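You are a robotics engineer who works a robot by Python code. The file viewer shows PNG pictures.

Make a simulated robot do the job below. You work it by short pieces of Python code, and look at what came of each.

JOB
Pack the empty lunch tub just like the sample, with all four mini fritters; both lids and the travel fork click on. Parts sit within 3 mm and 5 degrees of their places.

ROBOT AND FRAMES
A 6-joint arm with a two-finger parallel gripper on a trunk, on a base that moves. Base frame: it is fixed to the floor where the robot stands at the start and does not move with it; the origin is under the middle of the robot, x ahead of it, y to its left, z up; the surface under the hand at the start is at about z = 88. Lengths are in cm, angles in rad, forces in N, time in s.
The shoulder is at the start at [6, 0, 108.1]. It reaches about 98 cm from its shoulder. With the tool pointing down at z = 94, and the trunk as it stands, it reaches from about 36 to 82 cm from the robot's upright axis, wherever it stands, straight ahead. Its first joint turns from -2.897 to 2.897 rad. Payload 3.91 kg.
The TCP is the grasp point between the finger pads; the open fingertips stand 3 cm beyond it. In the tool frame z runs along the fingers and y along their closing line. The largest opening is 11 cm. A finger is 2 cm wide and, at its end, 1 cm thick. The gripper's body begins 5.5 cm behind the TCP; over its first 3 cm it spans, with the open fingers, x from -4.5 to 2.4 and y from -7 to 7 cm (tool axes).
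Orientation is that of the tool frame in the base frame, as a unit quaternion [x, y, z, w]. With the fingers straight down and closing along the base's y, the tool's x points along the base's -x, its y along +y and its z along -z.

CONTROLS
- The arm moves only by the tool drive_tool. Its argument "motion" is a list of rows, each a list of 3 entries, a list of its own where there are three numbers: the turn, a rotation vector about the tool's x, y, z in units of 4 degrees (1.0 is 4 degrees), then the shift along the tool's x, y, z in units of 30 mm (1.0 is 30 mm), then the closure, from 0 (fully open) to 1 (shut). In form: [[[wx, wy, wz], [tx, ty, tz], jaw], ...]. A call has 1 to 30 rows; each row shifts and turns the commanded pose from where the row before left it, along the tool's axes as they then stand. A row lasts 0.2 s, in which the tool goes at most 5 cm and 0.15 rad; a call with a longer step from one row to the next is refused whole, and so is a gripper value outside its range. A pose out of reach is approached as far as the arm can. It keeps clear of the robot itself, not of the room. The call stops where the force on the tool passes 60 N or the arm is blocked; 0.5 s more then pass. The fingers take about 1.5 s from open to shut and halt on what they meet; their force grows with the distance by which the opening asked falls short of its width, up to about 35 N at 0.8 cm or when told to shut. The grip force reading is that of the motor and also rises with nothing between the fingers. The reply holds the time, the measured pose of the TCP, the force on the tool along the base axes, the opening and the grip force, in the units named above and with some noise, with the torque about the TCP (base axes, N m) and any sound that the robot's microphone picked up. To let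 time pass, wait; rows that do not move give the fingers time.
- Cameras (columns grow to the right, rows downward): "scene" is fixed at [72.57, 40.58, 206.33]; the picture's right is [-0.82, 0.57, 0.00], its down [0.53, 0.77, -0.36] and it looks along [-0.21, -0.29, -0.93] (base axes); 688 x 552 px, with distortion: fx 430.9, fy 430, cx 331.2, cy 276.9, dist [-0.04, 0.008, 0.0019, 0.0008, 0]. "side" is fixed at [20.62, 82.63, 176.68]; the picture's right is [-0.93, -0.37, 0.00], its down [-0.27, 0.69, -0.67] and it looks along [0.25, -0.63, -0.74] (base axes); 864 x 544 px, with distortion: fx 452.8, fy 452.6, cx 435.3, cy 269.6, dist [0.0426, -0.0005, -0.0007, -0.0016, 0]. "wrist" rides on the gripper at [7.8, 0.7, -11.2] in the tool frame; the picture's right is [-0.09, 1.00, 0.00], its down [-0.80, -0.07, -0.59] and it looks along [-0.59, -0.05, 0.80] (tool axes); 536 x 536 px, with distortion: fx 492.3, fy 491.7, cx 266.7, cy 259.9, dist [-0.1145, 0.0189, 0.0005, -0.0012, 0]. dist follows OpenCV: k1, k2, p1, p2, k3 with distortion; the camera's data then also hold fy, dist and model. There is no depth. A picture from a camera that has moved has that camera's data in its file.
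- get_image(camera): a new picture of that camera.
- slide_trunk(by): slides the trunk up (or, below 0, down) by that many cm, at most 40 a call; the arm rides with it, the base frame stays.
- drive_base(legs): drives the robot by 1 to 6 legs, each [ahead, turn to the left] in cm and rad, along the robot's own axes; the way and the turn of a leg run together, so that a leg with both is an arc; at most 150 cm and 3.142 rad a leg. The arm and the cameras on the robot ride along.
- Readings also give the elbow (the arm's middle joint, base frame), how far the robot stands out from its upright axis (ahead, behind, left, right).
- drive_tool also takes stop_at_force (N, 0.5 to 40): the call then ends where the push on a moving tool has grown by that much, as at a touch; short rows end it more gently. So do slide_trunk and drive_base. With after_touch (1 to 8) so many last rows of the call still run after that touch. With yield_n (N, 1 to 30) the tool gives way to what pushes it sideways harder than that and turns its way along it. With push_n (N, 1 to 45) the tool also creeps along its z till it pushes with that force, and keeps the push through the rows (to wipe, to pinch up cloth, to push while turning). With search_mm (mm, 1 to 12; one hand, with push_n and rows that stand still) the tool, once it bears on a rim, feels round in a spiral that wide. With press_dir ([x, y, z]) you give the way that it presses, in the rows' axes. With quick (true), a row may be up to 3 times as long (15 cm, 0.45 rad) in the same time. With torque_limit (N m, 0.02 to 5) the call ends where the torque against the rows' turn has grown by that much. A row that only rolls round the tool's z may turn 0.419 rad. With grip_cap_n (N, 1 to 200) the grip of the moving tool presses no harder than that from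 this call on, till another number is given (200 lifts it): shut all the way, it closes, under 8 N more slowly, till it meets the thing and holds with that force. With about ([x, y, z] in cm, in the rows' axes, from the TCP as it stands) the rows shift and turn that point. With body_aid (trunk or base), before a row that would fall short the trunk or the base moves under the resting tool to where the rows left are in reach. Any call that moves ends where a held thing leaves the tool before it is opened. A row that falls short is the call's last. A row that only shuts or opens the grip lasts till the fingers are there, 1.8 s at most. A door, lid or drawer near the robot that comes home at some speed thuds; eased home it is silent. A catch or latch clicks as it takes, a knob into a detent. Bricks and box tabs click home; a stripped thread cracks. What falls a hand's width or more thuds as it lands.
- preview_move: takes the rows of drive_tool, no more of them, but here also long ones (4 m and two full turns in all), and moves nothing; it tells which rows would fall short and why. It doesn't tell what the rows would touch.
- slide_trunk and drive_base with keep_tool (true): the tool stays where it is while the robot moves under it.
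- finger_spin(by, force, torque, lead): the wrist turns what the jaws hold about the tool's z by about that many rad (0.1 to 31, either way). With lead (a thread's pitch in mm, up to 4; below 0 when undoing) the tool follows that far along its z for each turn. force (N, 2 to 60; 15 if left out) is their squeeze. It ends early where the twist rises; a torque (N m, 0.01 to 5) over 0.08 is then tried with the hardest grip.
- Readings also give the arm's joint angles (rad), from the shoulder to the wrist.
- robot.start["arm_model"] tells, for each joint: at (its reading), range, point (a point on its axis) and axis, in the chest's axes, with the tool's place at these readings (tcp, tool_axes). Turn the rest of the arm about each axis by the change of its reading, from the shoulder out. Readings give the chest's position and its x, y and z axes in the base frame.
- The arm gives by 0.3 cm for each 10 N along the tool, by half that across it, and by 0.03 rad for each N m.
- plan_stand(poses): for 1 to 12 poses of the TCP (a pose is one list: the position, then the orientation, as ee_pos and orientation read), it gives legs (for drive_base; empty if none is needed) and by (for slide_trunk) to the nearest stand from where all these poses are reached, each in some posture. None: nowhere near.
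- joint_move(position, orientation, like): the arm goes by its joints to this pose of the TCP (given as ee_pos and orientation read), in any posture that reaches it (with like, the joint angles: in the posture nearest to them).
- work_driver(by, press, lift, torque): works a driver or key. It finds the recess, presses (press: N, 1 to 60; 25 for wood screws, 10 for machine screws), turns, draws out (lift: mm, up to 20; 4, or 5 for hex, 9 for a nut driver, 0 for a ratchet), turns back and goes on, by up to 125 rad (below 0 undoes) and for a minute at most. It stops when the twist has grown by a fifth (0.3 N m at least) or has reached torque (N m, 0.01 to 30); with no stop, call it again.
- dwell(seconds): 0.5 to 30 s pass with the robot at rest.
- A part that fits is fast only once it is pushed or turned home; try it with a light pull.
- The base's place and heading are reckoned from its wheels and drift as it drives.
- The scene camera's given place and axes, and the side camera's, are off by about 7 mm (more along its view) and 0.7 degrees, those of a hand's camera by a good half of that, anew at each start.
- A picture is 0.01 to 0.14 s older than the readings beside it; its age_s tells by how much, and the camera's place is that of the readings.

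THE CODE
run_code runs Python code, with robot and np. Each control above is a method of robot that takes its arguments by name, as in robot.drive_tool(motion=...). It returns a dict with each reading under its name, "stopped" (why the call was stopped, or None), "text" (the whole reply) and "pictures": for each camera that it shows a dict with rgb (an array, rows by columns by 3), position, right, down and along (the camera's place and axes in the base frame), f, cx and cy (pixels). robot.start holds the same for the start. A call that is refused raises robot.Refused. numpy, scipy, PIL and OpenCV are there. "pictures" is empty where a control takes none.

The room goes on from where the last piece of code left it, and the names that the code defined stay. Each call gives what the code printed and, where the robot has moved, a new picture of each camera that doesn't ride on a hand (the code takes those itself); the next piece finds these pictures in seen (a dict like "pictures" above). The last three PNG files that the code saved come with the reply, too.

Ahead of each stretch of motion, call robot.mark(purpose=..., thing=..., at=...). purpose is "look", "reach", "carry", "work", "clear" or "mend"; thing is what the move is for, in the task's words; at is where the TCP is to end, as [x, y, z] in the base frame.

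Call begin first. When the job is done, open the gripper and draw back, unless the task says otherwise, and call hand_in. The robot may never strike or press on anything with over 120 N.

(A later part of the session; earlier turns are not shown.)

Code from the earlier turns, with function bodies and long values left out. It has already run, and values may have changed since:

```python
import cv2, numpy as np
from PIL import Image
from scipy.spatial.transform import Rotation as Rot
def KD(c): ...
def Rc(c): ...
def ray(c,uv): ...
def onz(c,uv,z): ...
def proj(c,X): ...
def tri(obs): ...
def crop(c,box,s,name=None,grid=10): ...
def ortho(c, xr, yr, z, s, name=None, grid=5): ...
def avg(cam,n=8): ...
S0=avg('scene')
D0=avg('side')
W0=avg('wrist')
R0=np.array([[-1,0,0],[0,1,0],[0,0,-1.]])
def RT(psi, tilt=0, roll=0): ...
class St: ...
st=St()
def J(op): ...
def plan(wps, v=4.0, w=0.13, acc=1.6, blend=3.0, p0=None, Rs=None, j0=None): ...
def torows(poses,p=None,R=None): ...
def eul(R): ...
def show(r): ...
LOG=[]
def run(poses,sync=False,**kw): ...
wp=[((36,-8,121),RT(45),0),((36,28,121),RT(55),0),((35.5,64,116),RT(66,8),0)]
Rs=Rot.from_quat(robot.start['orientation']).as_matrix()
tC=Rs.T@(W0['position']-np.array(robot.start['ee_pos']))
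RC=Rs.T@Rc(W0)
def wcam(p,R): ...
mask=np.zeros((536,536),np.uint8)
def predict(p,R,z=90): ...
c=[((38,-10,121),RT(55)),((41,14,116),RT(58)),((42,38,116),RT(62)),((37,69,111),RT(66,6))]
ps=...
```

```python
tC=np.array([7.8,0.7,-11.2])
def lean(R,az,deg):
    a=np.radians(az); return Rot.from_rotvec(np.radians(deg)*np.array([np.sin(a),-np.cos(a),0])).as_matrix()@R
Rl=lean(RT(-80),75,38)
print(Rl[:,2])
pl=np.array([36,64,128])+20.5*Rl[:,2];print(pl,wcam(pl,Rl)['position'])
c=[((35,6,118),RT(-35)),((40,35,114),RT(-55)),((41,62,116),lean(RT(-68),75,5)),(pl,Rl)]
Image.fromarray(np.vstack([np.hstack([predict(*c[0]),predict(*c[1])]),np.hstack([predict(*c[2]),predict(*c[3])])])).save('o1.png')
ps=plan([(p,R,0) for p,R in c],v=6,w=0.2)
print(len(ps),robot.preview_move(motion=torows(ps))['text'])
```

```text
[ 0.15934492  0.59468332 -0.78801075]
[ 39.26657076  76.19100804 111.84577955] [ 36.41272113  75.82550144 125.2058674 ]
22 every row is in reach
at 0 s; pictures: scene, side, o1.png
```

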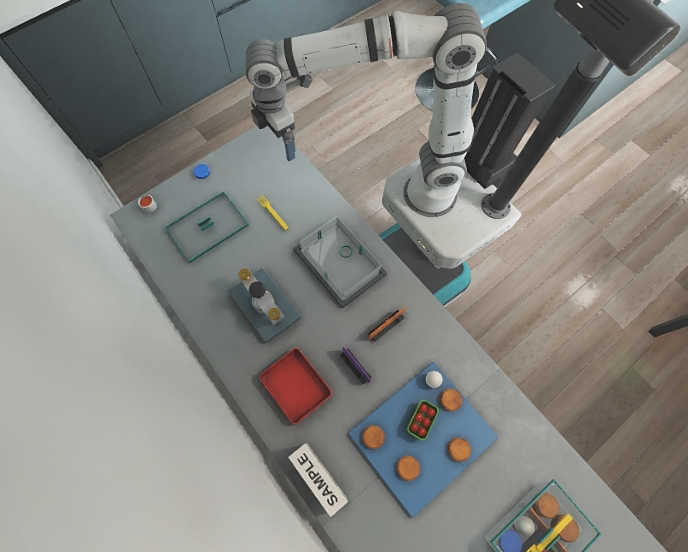

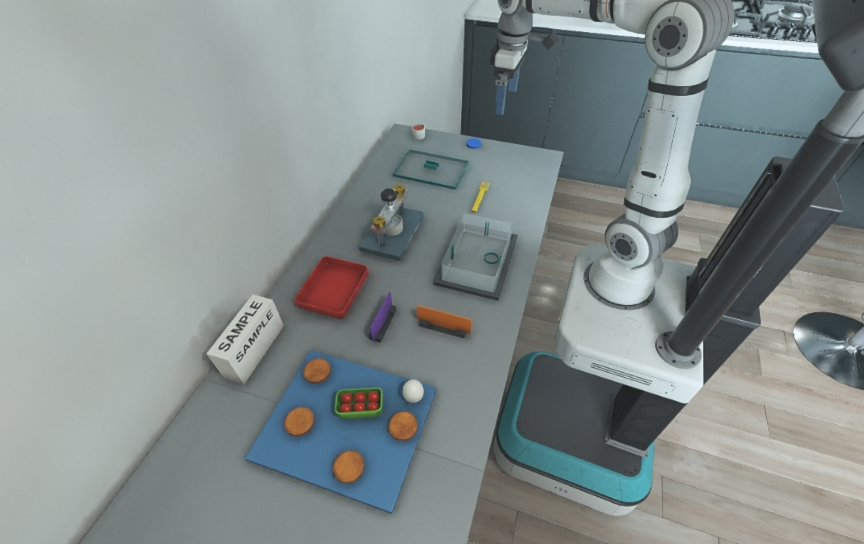

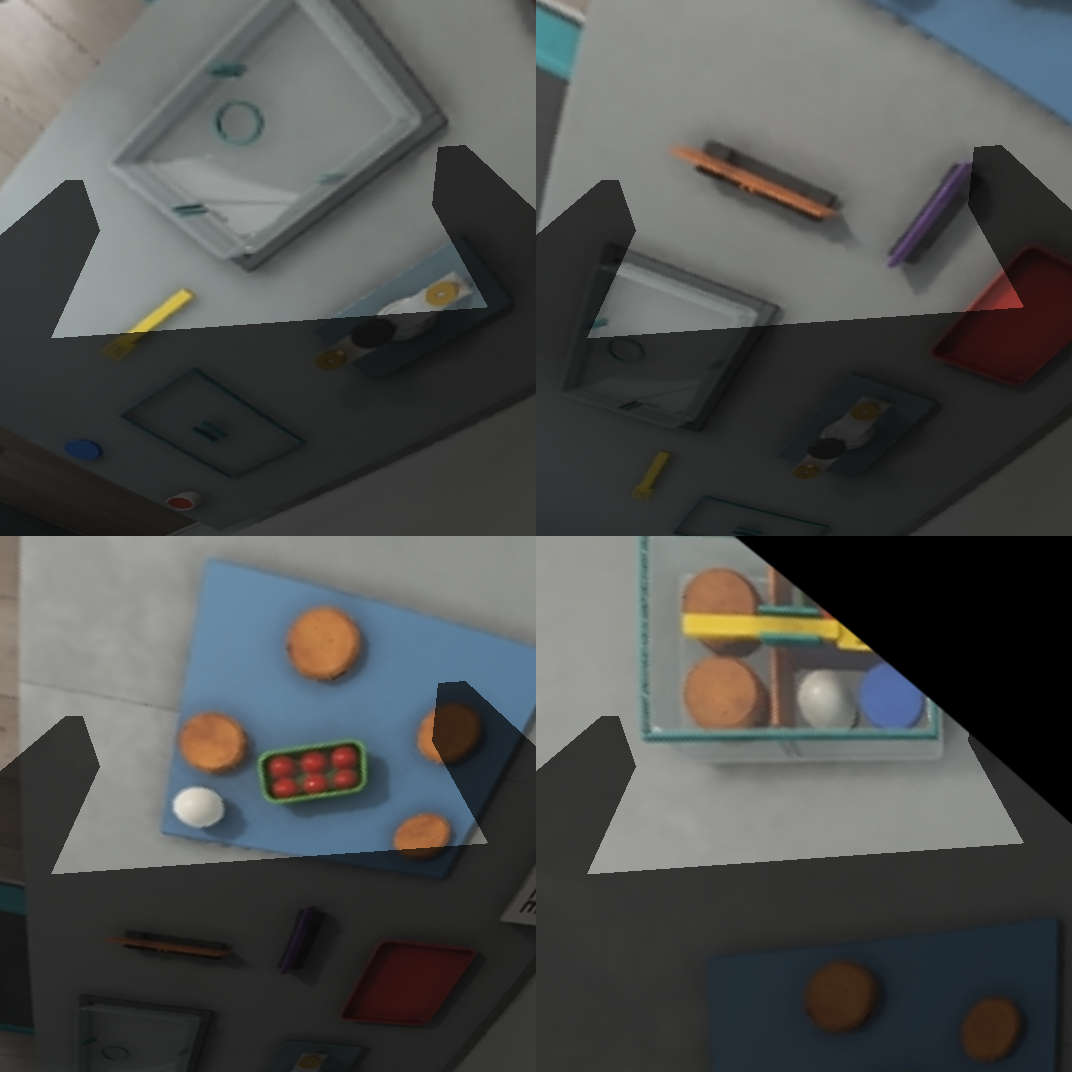

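```python
V={'W0':W0}
def snap(name,n=8,ext=True):
    c=avg('wrist',n); c['cmd']=(st.p.copy(),st.R.copy()); c['read']={k:v for k,v in st.last.items() if k!='pictures'}
    V[name]=c
    if ext: V[name+'_s']=avg('scene',4); V[name+'_d']=avg('side',4)
    R=Rc(c)@RC.T; print(name,'tcp from cam',np.round(c['position']-R@tC,2),eul(R))
    return c
robot.mark(purpose='look',thing='the sample',at=[39.7,77.8,113.3])
run(plan([((35.5,8,117),RT(-35),0)]));snap('A')
run(plan([((41,33,115),RT(-53),0)]));snap('B')
crop(V['A'],(0,0,536,350),2.4,'a.png',20);crop(V['B'],(0,0,536,350),2.4,'b.png',20)
```

```text
t 2.9 pos [35.33, 8.05, 116.79] cmd [ 35.5   8.  117. ] ypr [-35.02  -0.21  -0.29] F [1.5, 0.1, -0.8] T [0.01, 0.03, 0.0] open 11.0 grip 0.1 stop None
    ["joints allow a turn about the tool's z of: [2.094, -3.84]"]
A tcp from cam [ 35.46   7.95 116.63] [-35.18  -0.17  -0.33]
t 5.2 pos [41.1, 33.09, 114.78] cmd [ 41.  33. 115.] ypr [-52.87  -0.31  -0.1 ] F [-0.5, -0.9, -0.6] T [0.06, 0.02, 0.01] open 11.0 grip 0.1 stop None
    ["joints allow a turn about the tool's z of: [1.222, -4.538]"]
B tcp from cam [ 41.13  33.   114.66] [-52.89  -0.25  -0.07]
at 5 s; pictures: scene, side, a.png, b.png
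```

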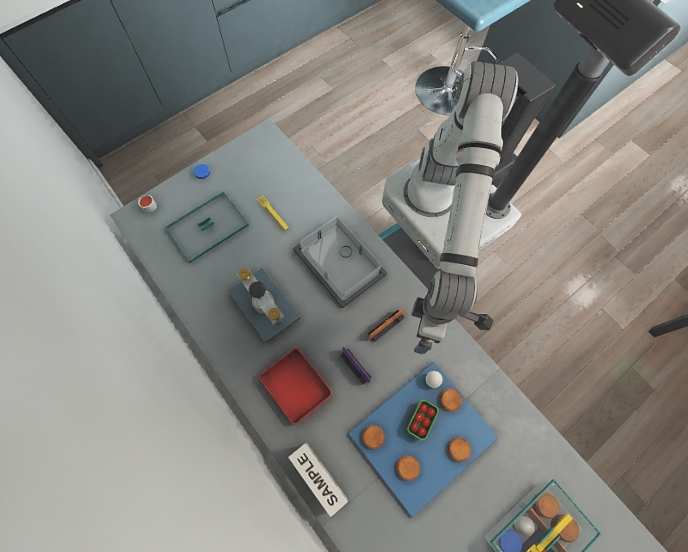

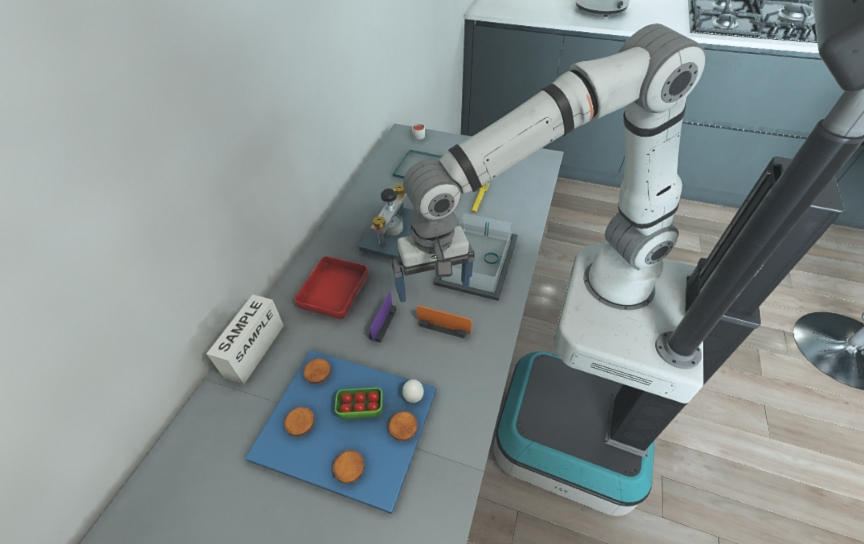

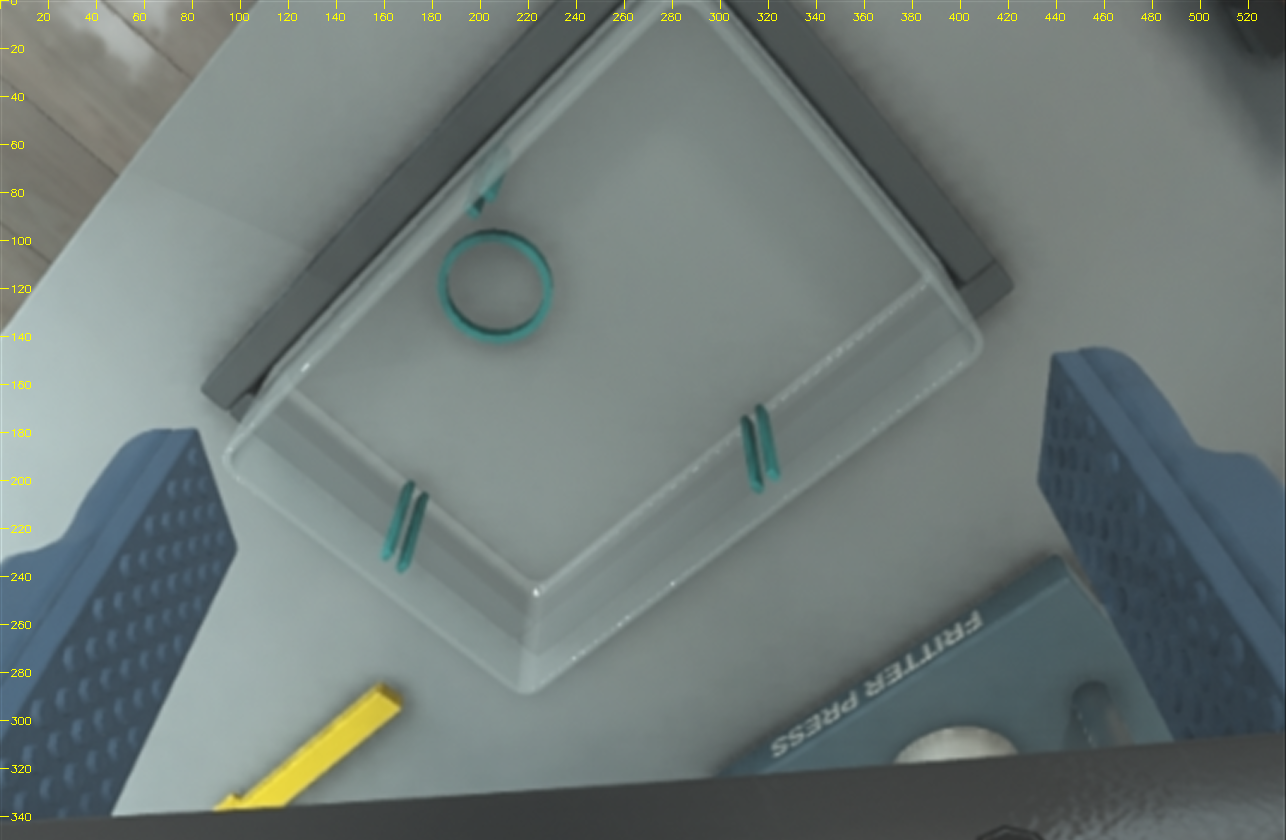

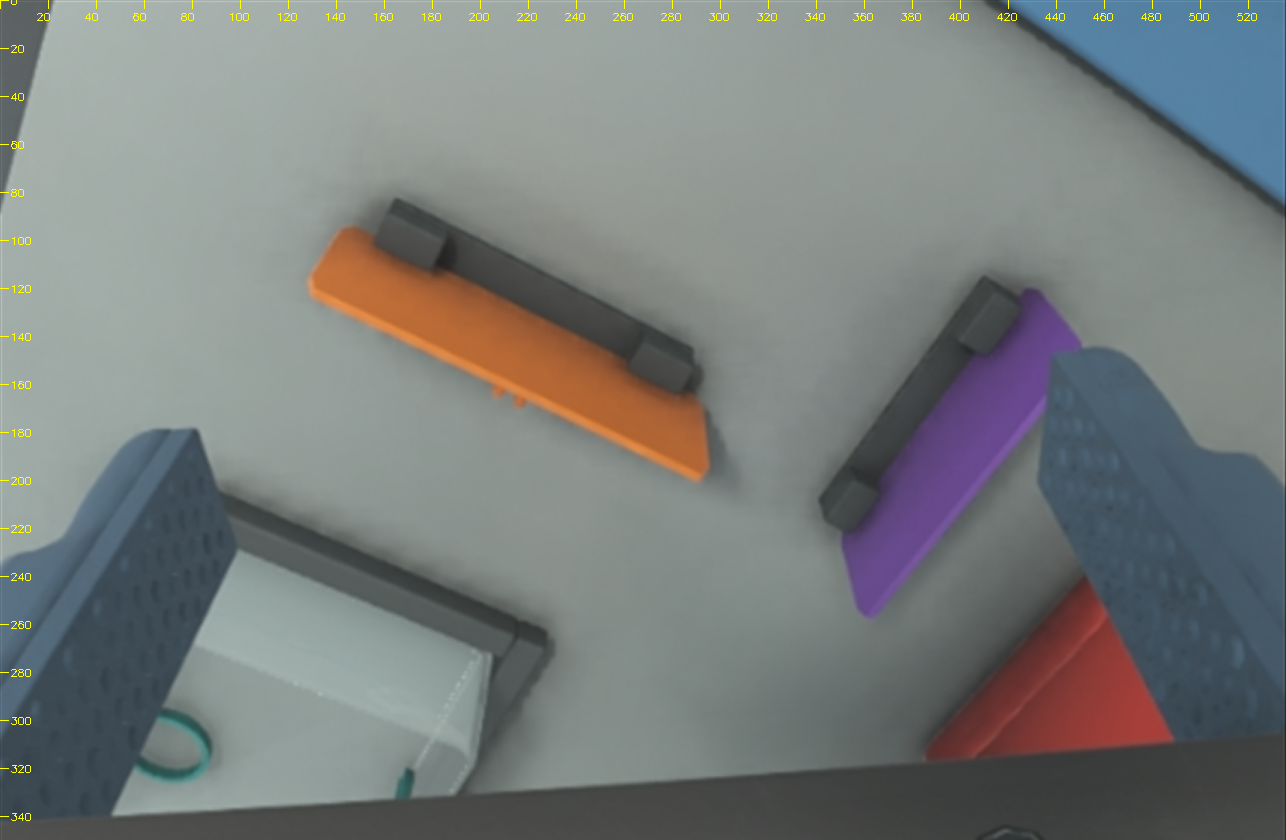

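```python
Rl=lean(RT(-80),75,44); pl=np.array([36,64,128])+20.5*Rl[:,2]; print(pl)
run(plan([((42.5,60,115.5),lean(RT(-68),60,7),0)]));snap('C')
ps=plan([(pl,Rl,0)]);t=robot.preview_move(motion=torows(ps))['text'];print(t)
if 'every' in t:
    run(ps);snap('D')
    crop(V['D'],(0,0,536,350),2.4,'b.png',20)
crop(V['C'],(0,0,536,350),2.4,'a.png',20)
```

```text
[ 39.68571173  77.75526344 113.25353409]
t 7.6 pos [42.56, 60.07, 115.21] cmd [ 42.5  60.  115.5] ypr [-67.5    4.08   5.69] F [-0.3, 0.3, -0.5] T [-0.01, -0.04, 0.0] open 11.0 grip 0.2 stop None
    ["joints allow a turn about the tool's z of: [0.698, -5.061]"]
C tcp from cam [ 42.55  60.06 115.13] [-67.61   4.06   5.61]
every row is in reach
t 9.6 pos [39.66, 77.84, 112.99] cmd [ 39.69  77.76 113.25] ypr [-72.15  38.93  22.3 ] F [0.3, 0.5, 0.6] T [0.04, -0.01, 0.02] open 11.0 grip 0.0 stop None
    ["joints allow a turn about the tool's z of: [0.524, -5.411]"]
D tcp from cam [ 39.84  77.79 113.  ] [-72.16  39.11  22.18]
at 10 s; pictures: scene, side, b.png, a.png
```

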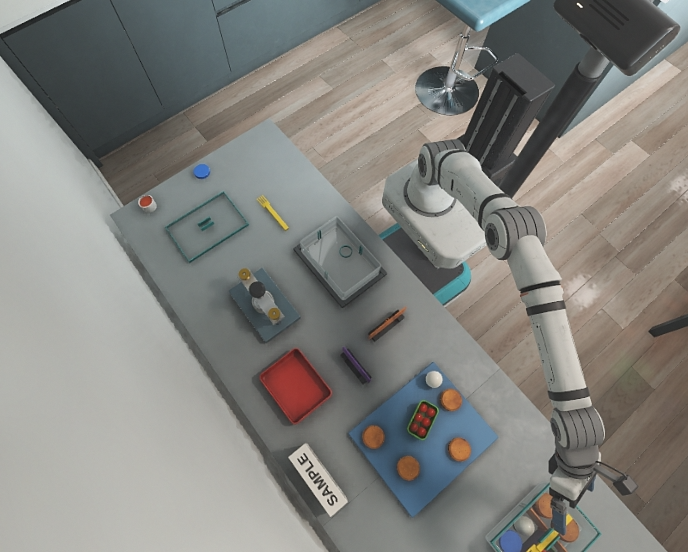

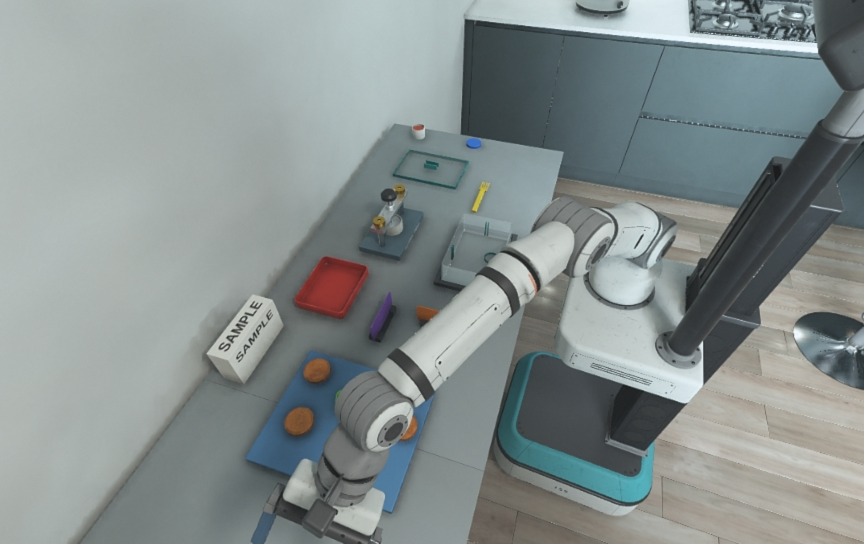

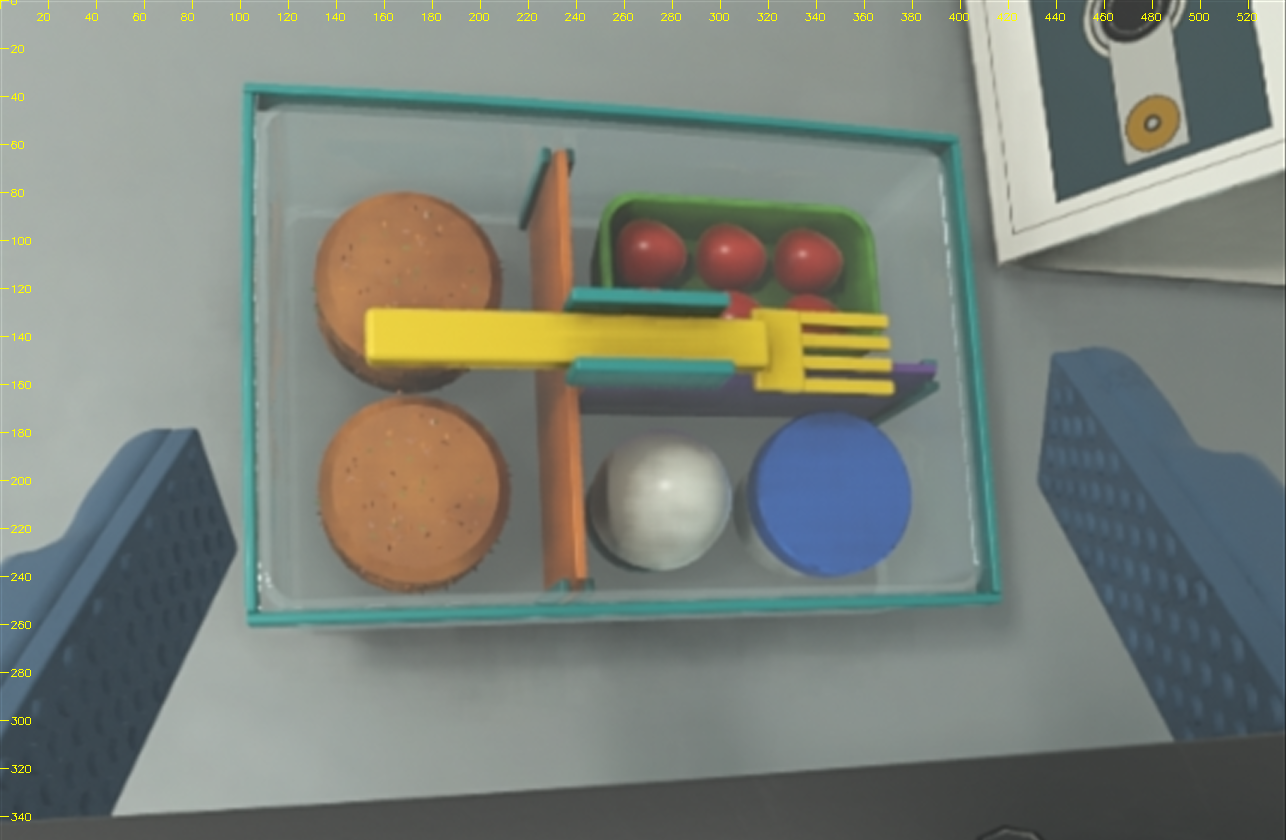

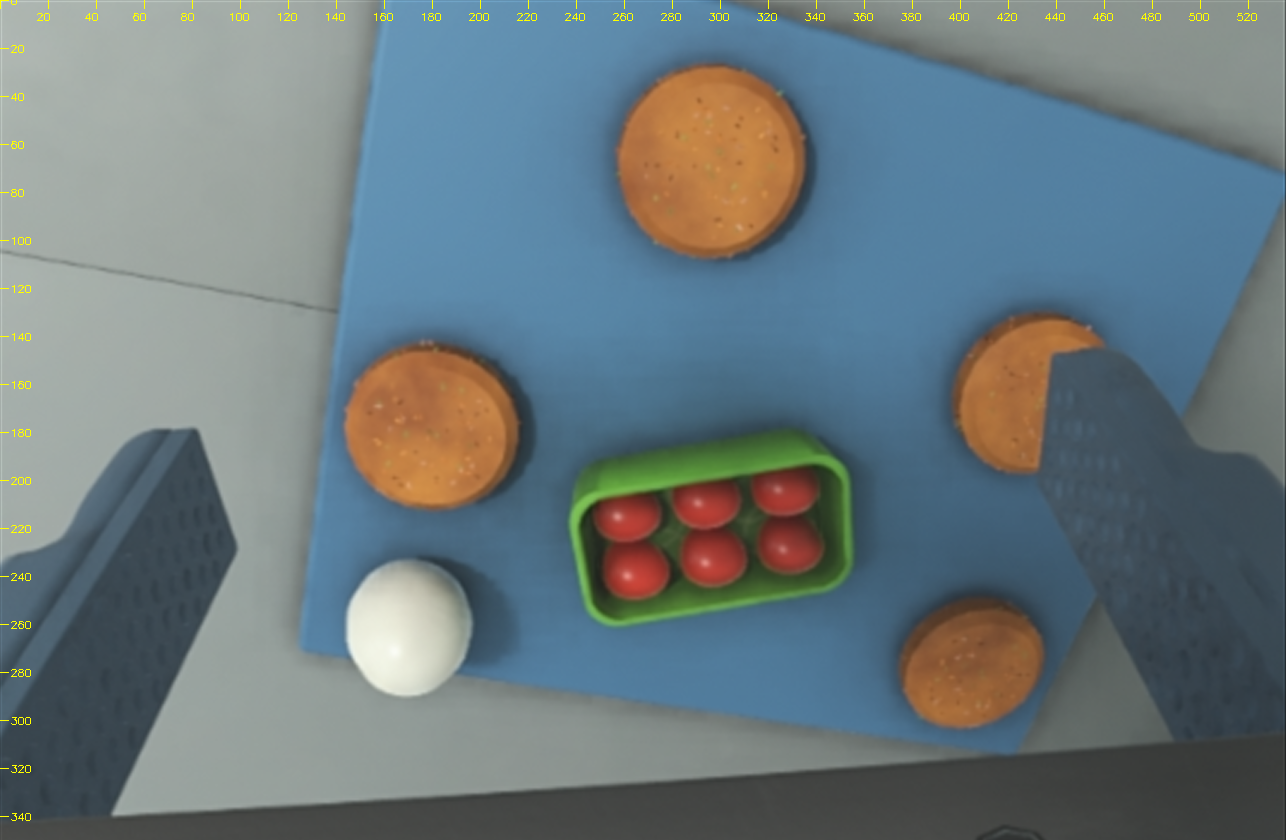

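```python
V['D']['rgb']=avg('wrist',16)['rgb']
crop(V['D'],(90,25,270,270),5,'a.png',10);crop(V['D'],(230,40,430,265),5,'b.png',10)
crop(S0,(480,470,610,552),10,'c.png',5)
```

```text
at 10 s; pictures: a.png, b.png, c.png
```

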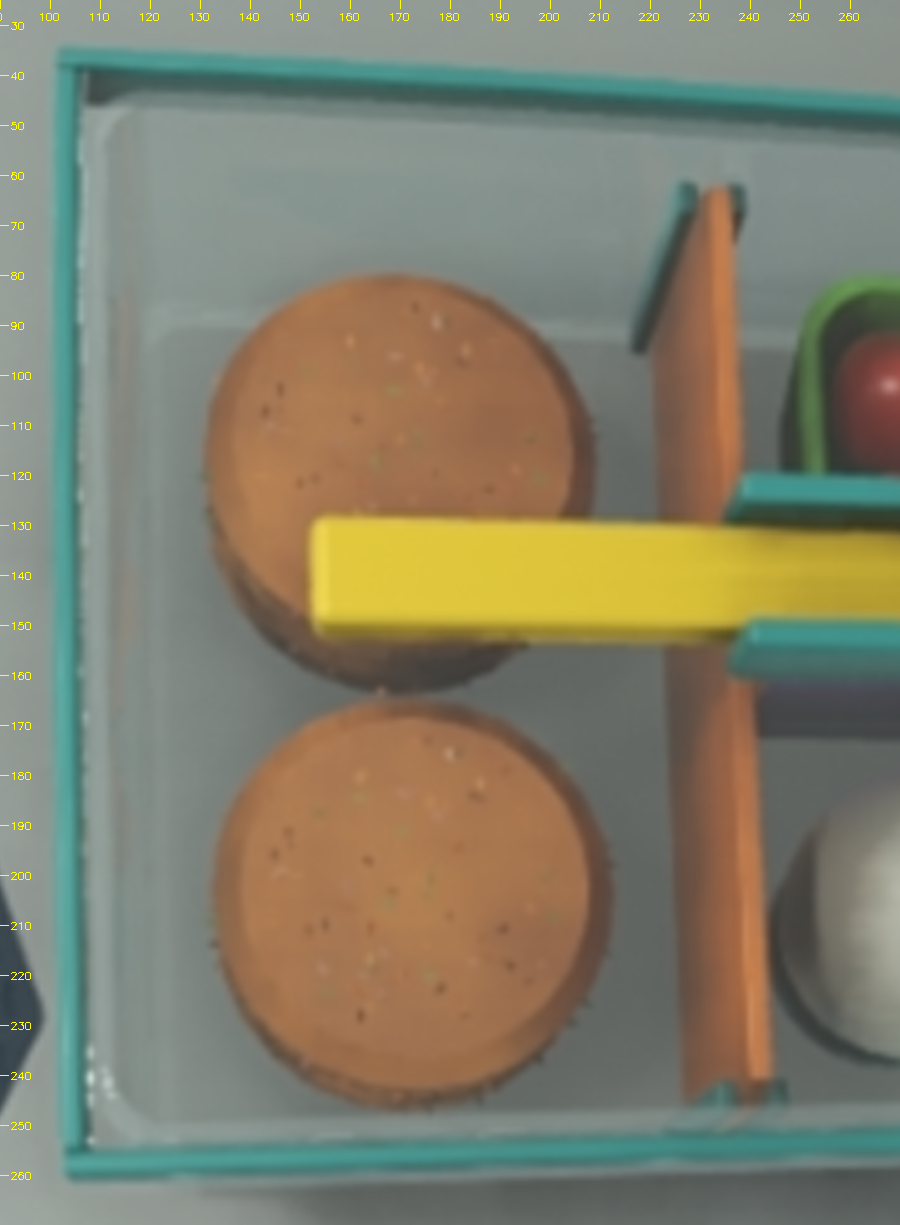

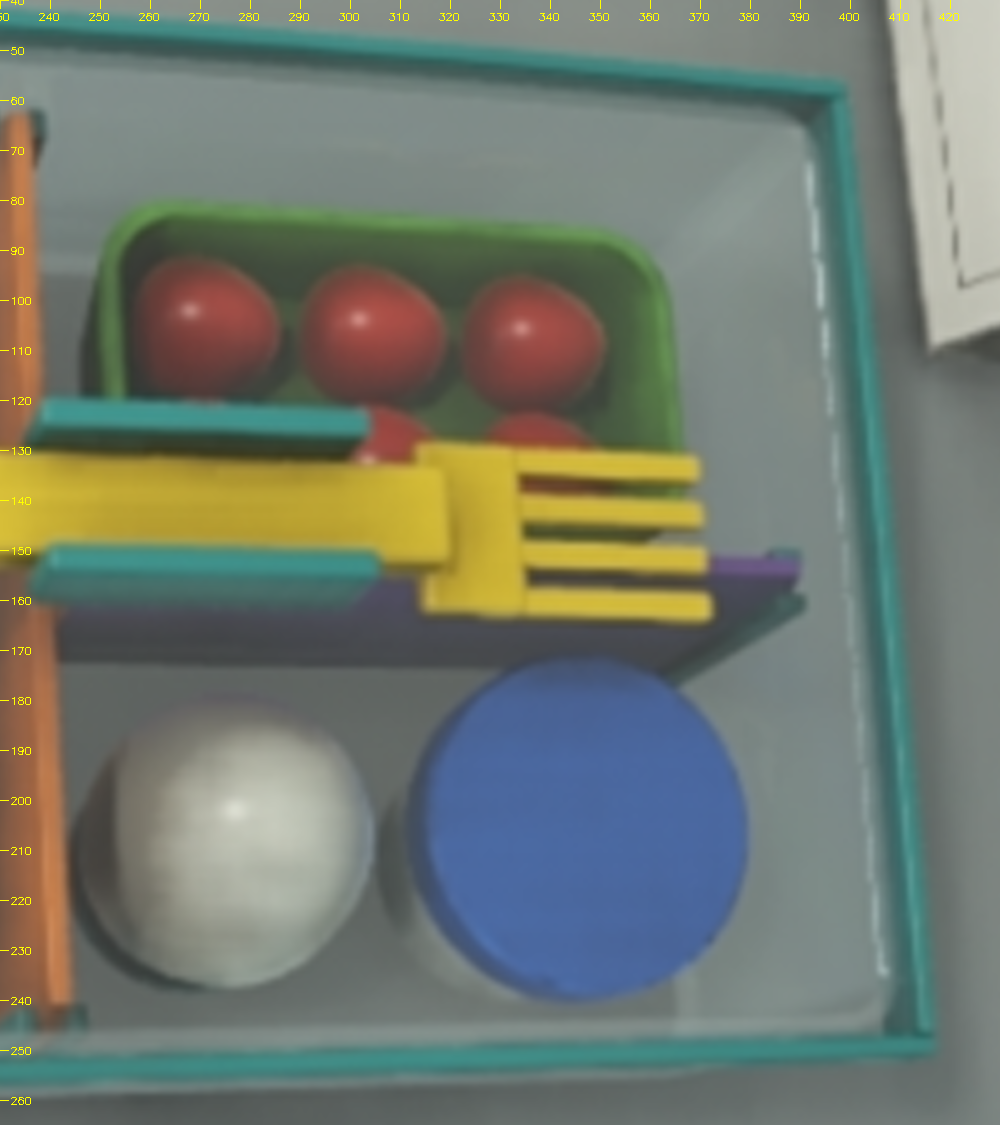

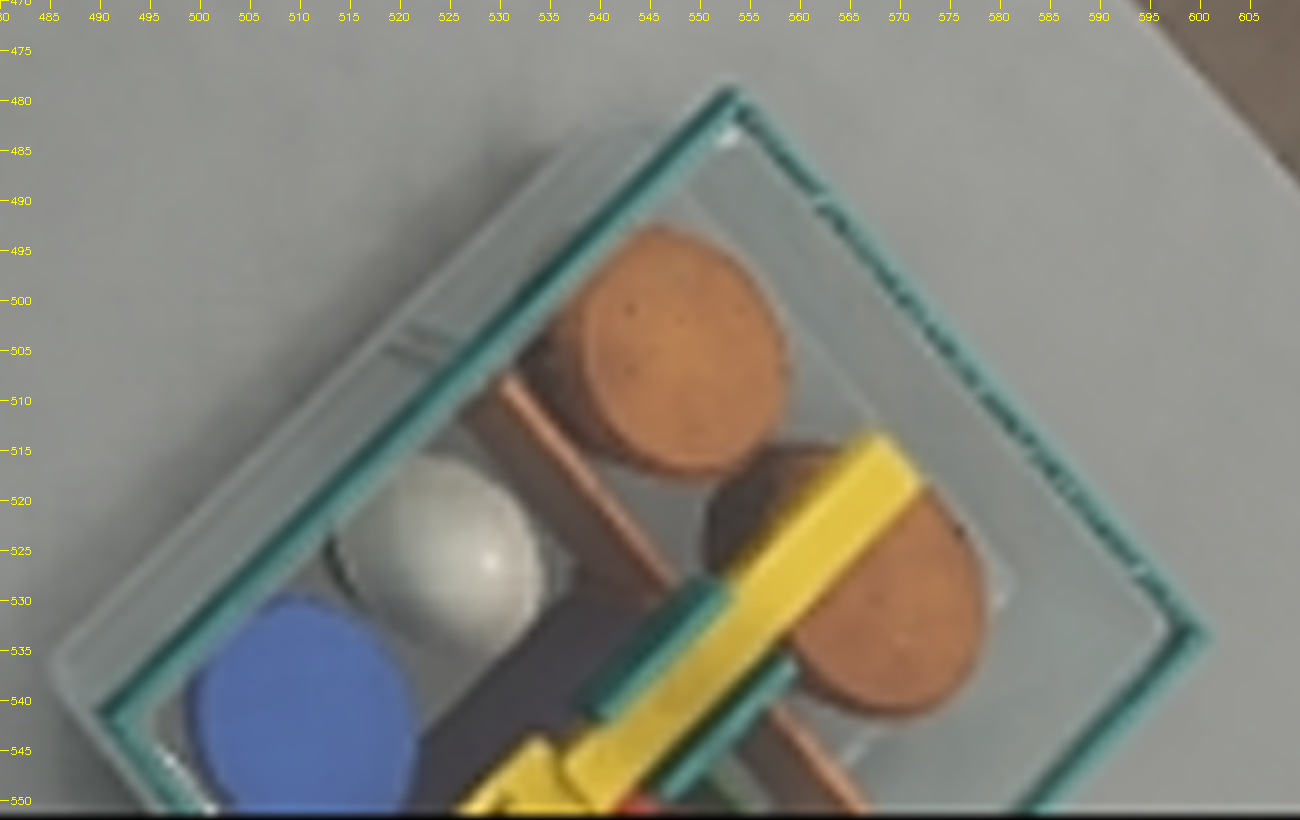

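```python
robot.mark(purpose='reach',thing='orange divider',at=[39.8,24.3,94.0])
run(plan([((41,55,114),RT(-22),0)]));snap('F')
run(plan([((38,25,107),RT(2.5),0)]));snap('G')
crop(V['F'],(0,0,536,350),2.4,'a.png',20);crop(V['G'],(0,0,536,350),2.4,'b.png',20)
```

```text
t 12.6 pos [40.98, 54.99, 113.7] cmd [ 41.  55. 114.] ypr [-22.15   0.09  -0.13] F [0.7, 0.6, 0.3] T [0.0, 0.01, 0.01] open 11.0 grip 0.0 stop None
    ["joints allow a turn about the tool's z of: [1.571, -4.363]"]
F tcp from cam [ 41.02  54.9  113.63] [-22.09   0.18  -0.05]
t 15.1 pos [38.01, 25.01, 106.74] cmd [ 38.  25. 107.] ypr [2.41 0.11 0.  ] F [0.3, -1.5, -0.1] T [0.02, -0.01, 0.0] open 11.0 grip 0.0 stop None
    ["joints allow a turn about the tool's z of: [2.269, -3.491]"]
G tcp from cam [ 38.13  24.93 106.65] [2.38 0.24 0.07]
at 15 s; pictures: scene, side, a.png, b.png
```

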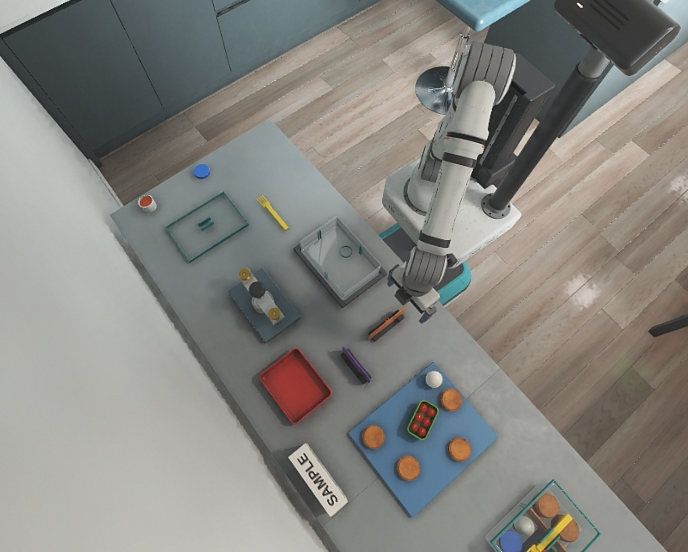

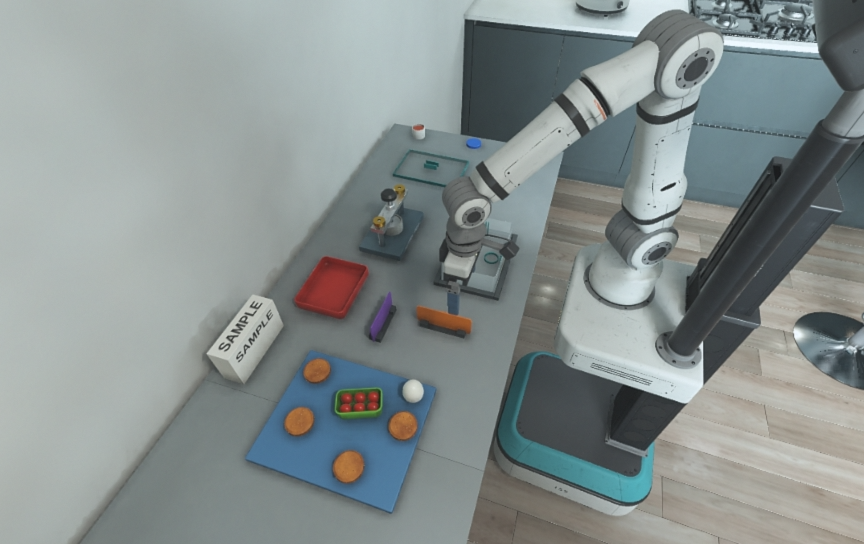

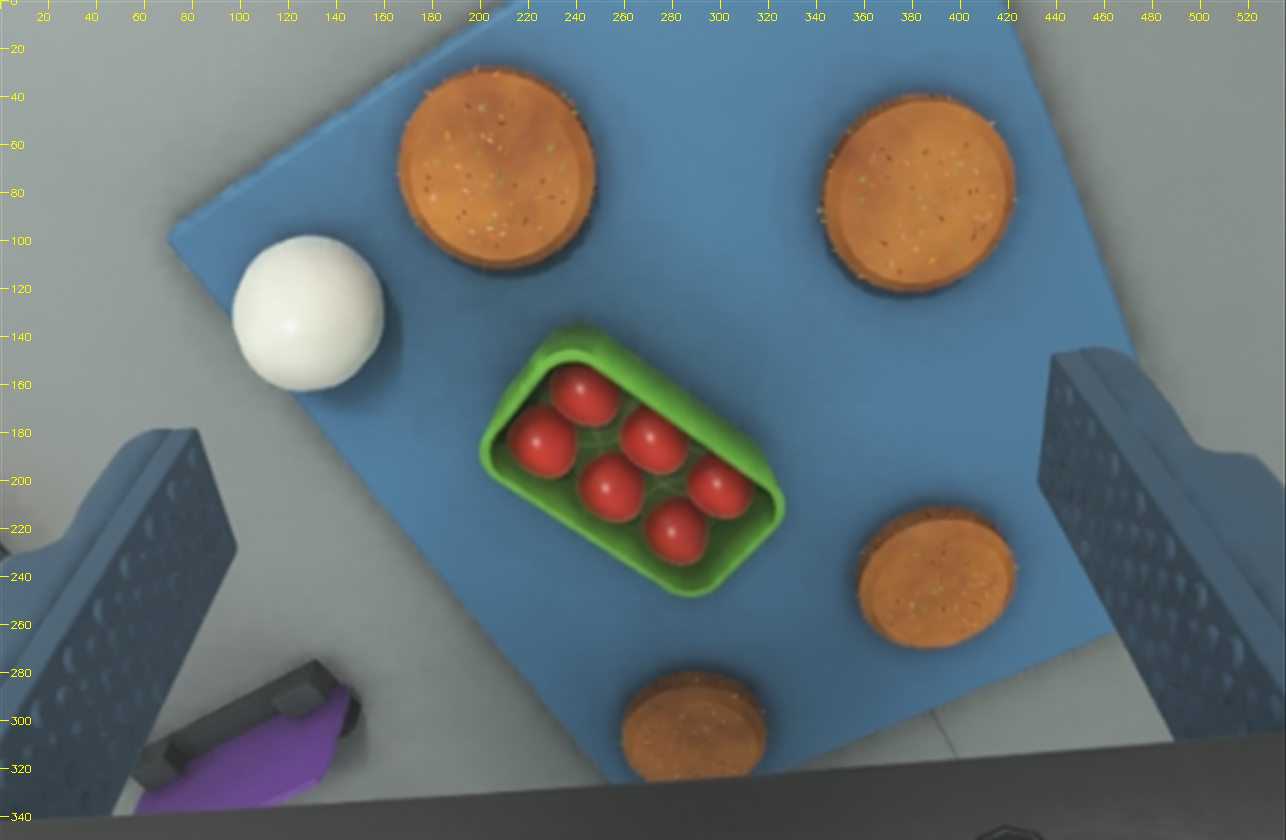

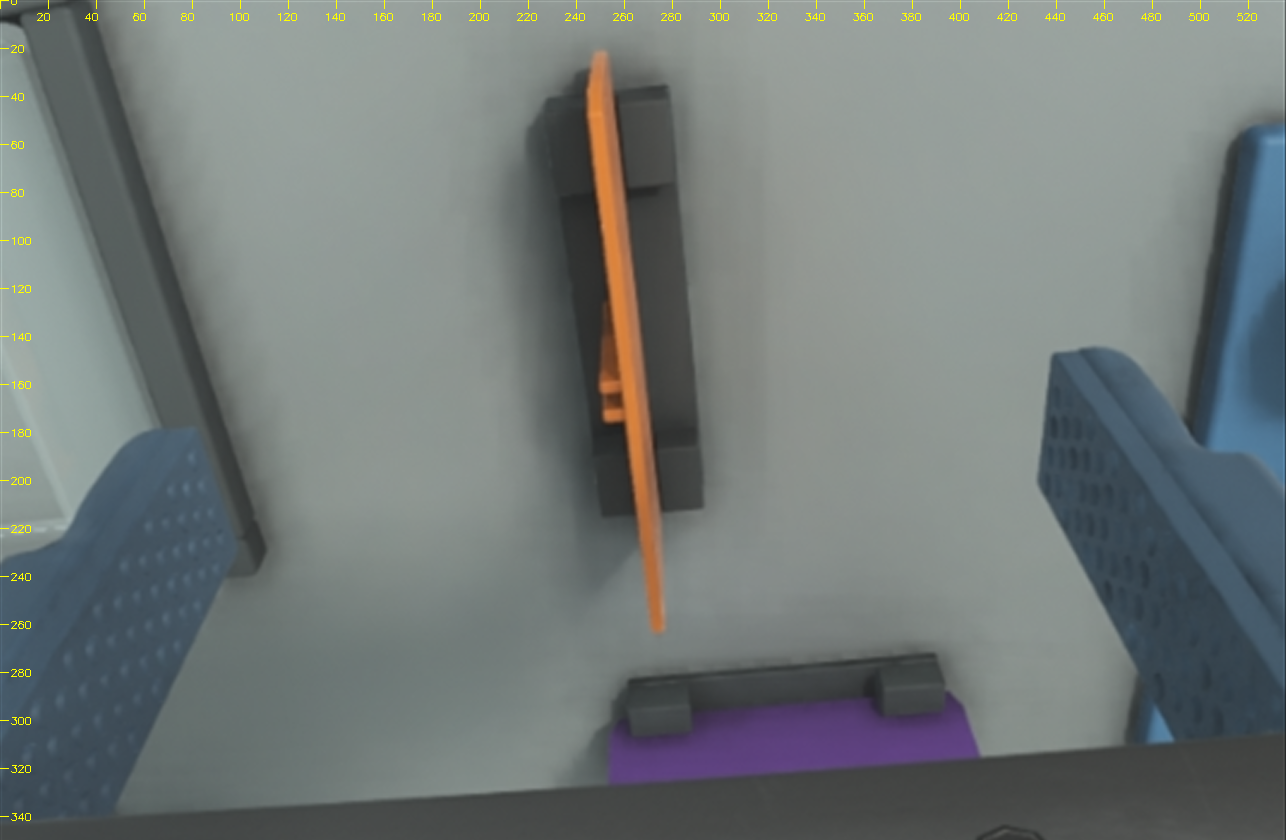

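```python
V['S']=S0;V['Sd']=D0
def tiles(lst,name,r=12,s=12,cols=4,marks=None):
    T=[]
    for i,(v,uv) in enumerate(lst):
        u,w=int(round(uv[0])),int(round(uv[1]))
        o=crop(V[v],(u-r,w-r,u+r,w+r),s,grid=0).astype(float)
        lo,hi=np.percentile(o,0.5),np.percentile(o,99.5);o=np.clip((o-lo)/(hi-lo+1e-6)*235+10,0,255).astype(np.uint8)
        for x in range(u-r,u+r):
            if x%5==0: X=int((x-u+r)*s);cv2.line(o,(X,0),(X,7),(255,255,0),1);cv2.putText(o,str(x),(X-11,18),0,.35,(255,0,0),1)
        for y in range(w-r,w+r):
            if y%5==0: Y=int((y-w+r)*s);cv2.line(o,(0,Y),(7,Y),(255,255,0),1);cv2.putText(o,str(y),(8,Y+4),0,.35,(255,0,0),1)
        cv2.drawMarker(o,(int(round((uv[0]-u+r)*s)),int(round((uv[1]-w+r)*s))),(255,0,255),cv2.MARKER_CROSS,9,1)
        cv2.putText(o,'%d %s'%(i,v),(o.shape[1]-70,o.shape[0]-6),0,.5,(0,255,0),1);T.append(o)
    while len(T)%cols:T.append(np.zeros_like(T[0]))
    Image.fromarray(np.vstack([np.hstack(T[i:i+cols]) for i in range(0,len(T),cols)])).save(name)
tiles([('B',(82,178.5)),('A',(99,228.5)),('A',(438,147.5)),('B',(432.5,200)),
 ('A',(422,119)),('B',(228,268)),('G',(108,236)),('A',(86,164)),
 ('W0',(407,78.5)),('S',(342,307)),('Sd',(433,283)),('Sd',(498,298)),
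 ('G',(518,56)),('F',(71,99)),('C',(126,270)),('C',(423,313))],'a.png')
crop(V['B'],(120,70,310,210),6.5,'b.png');crop(V['B'],(330,105,460,265),7,'c.png')
```

```text
at 15 s; pictures: a.png, b.png, c.png
```

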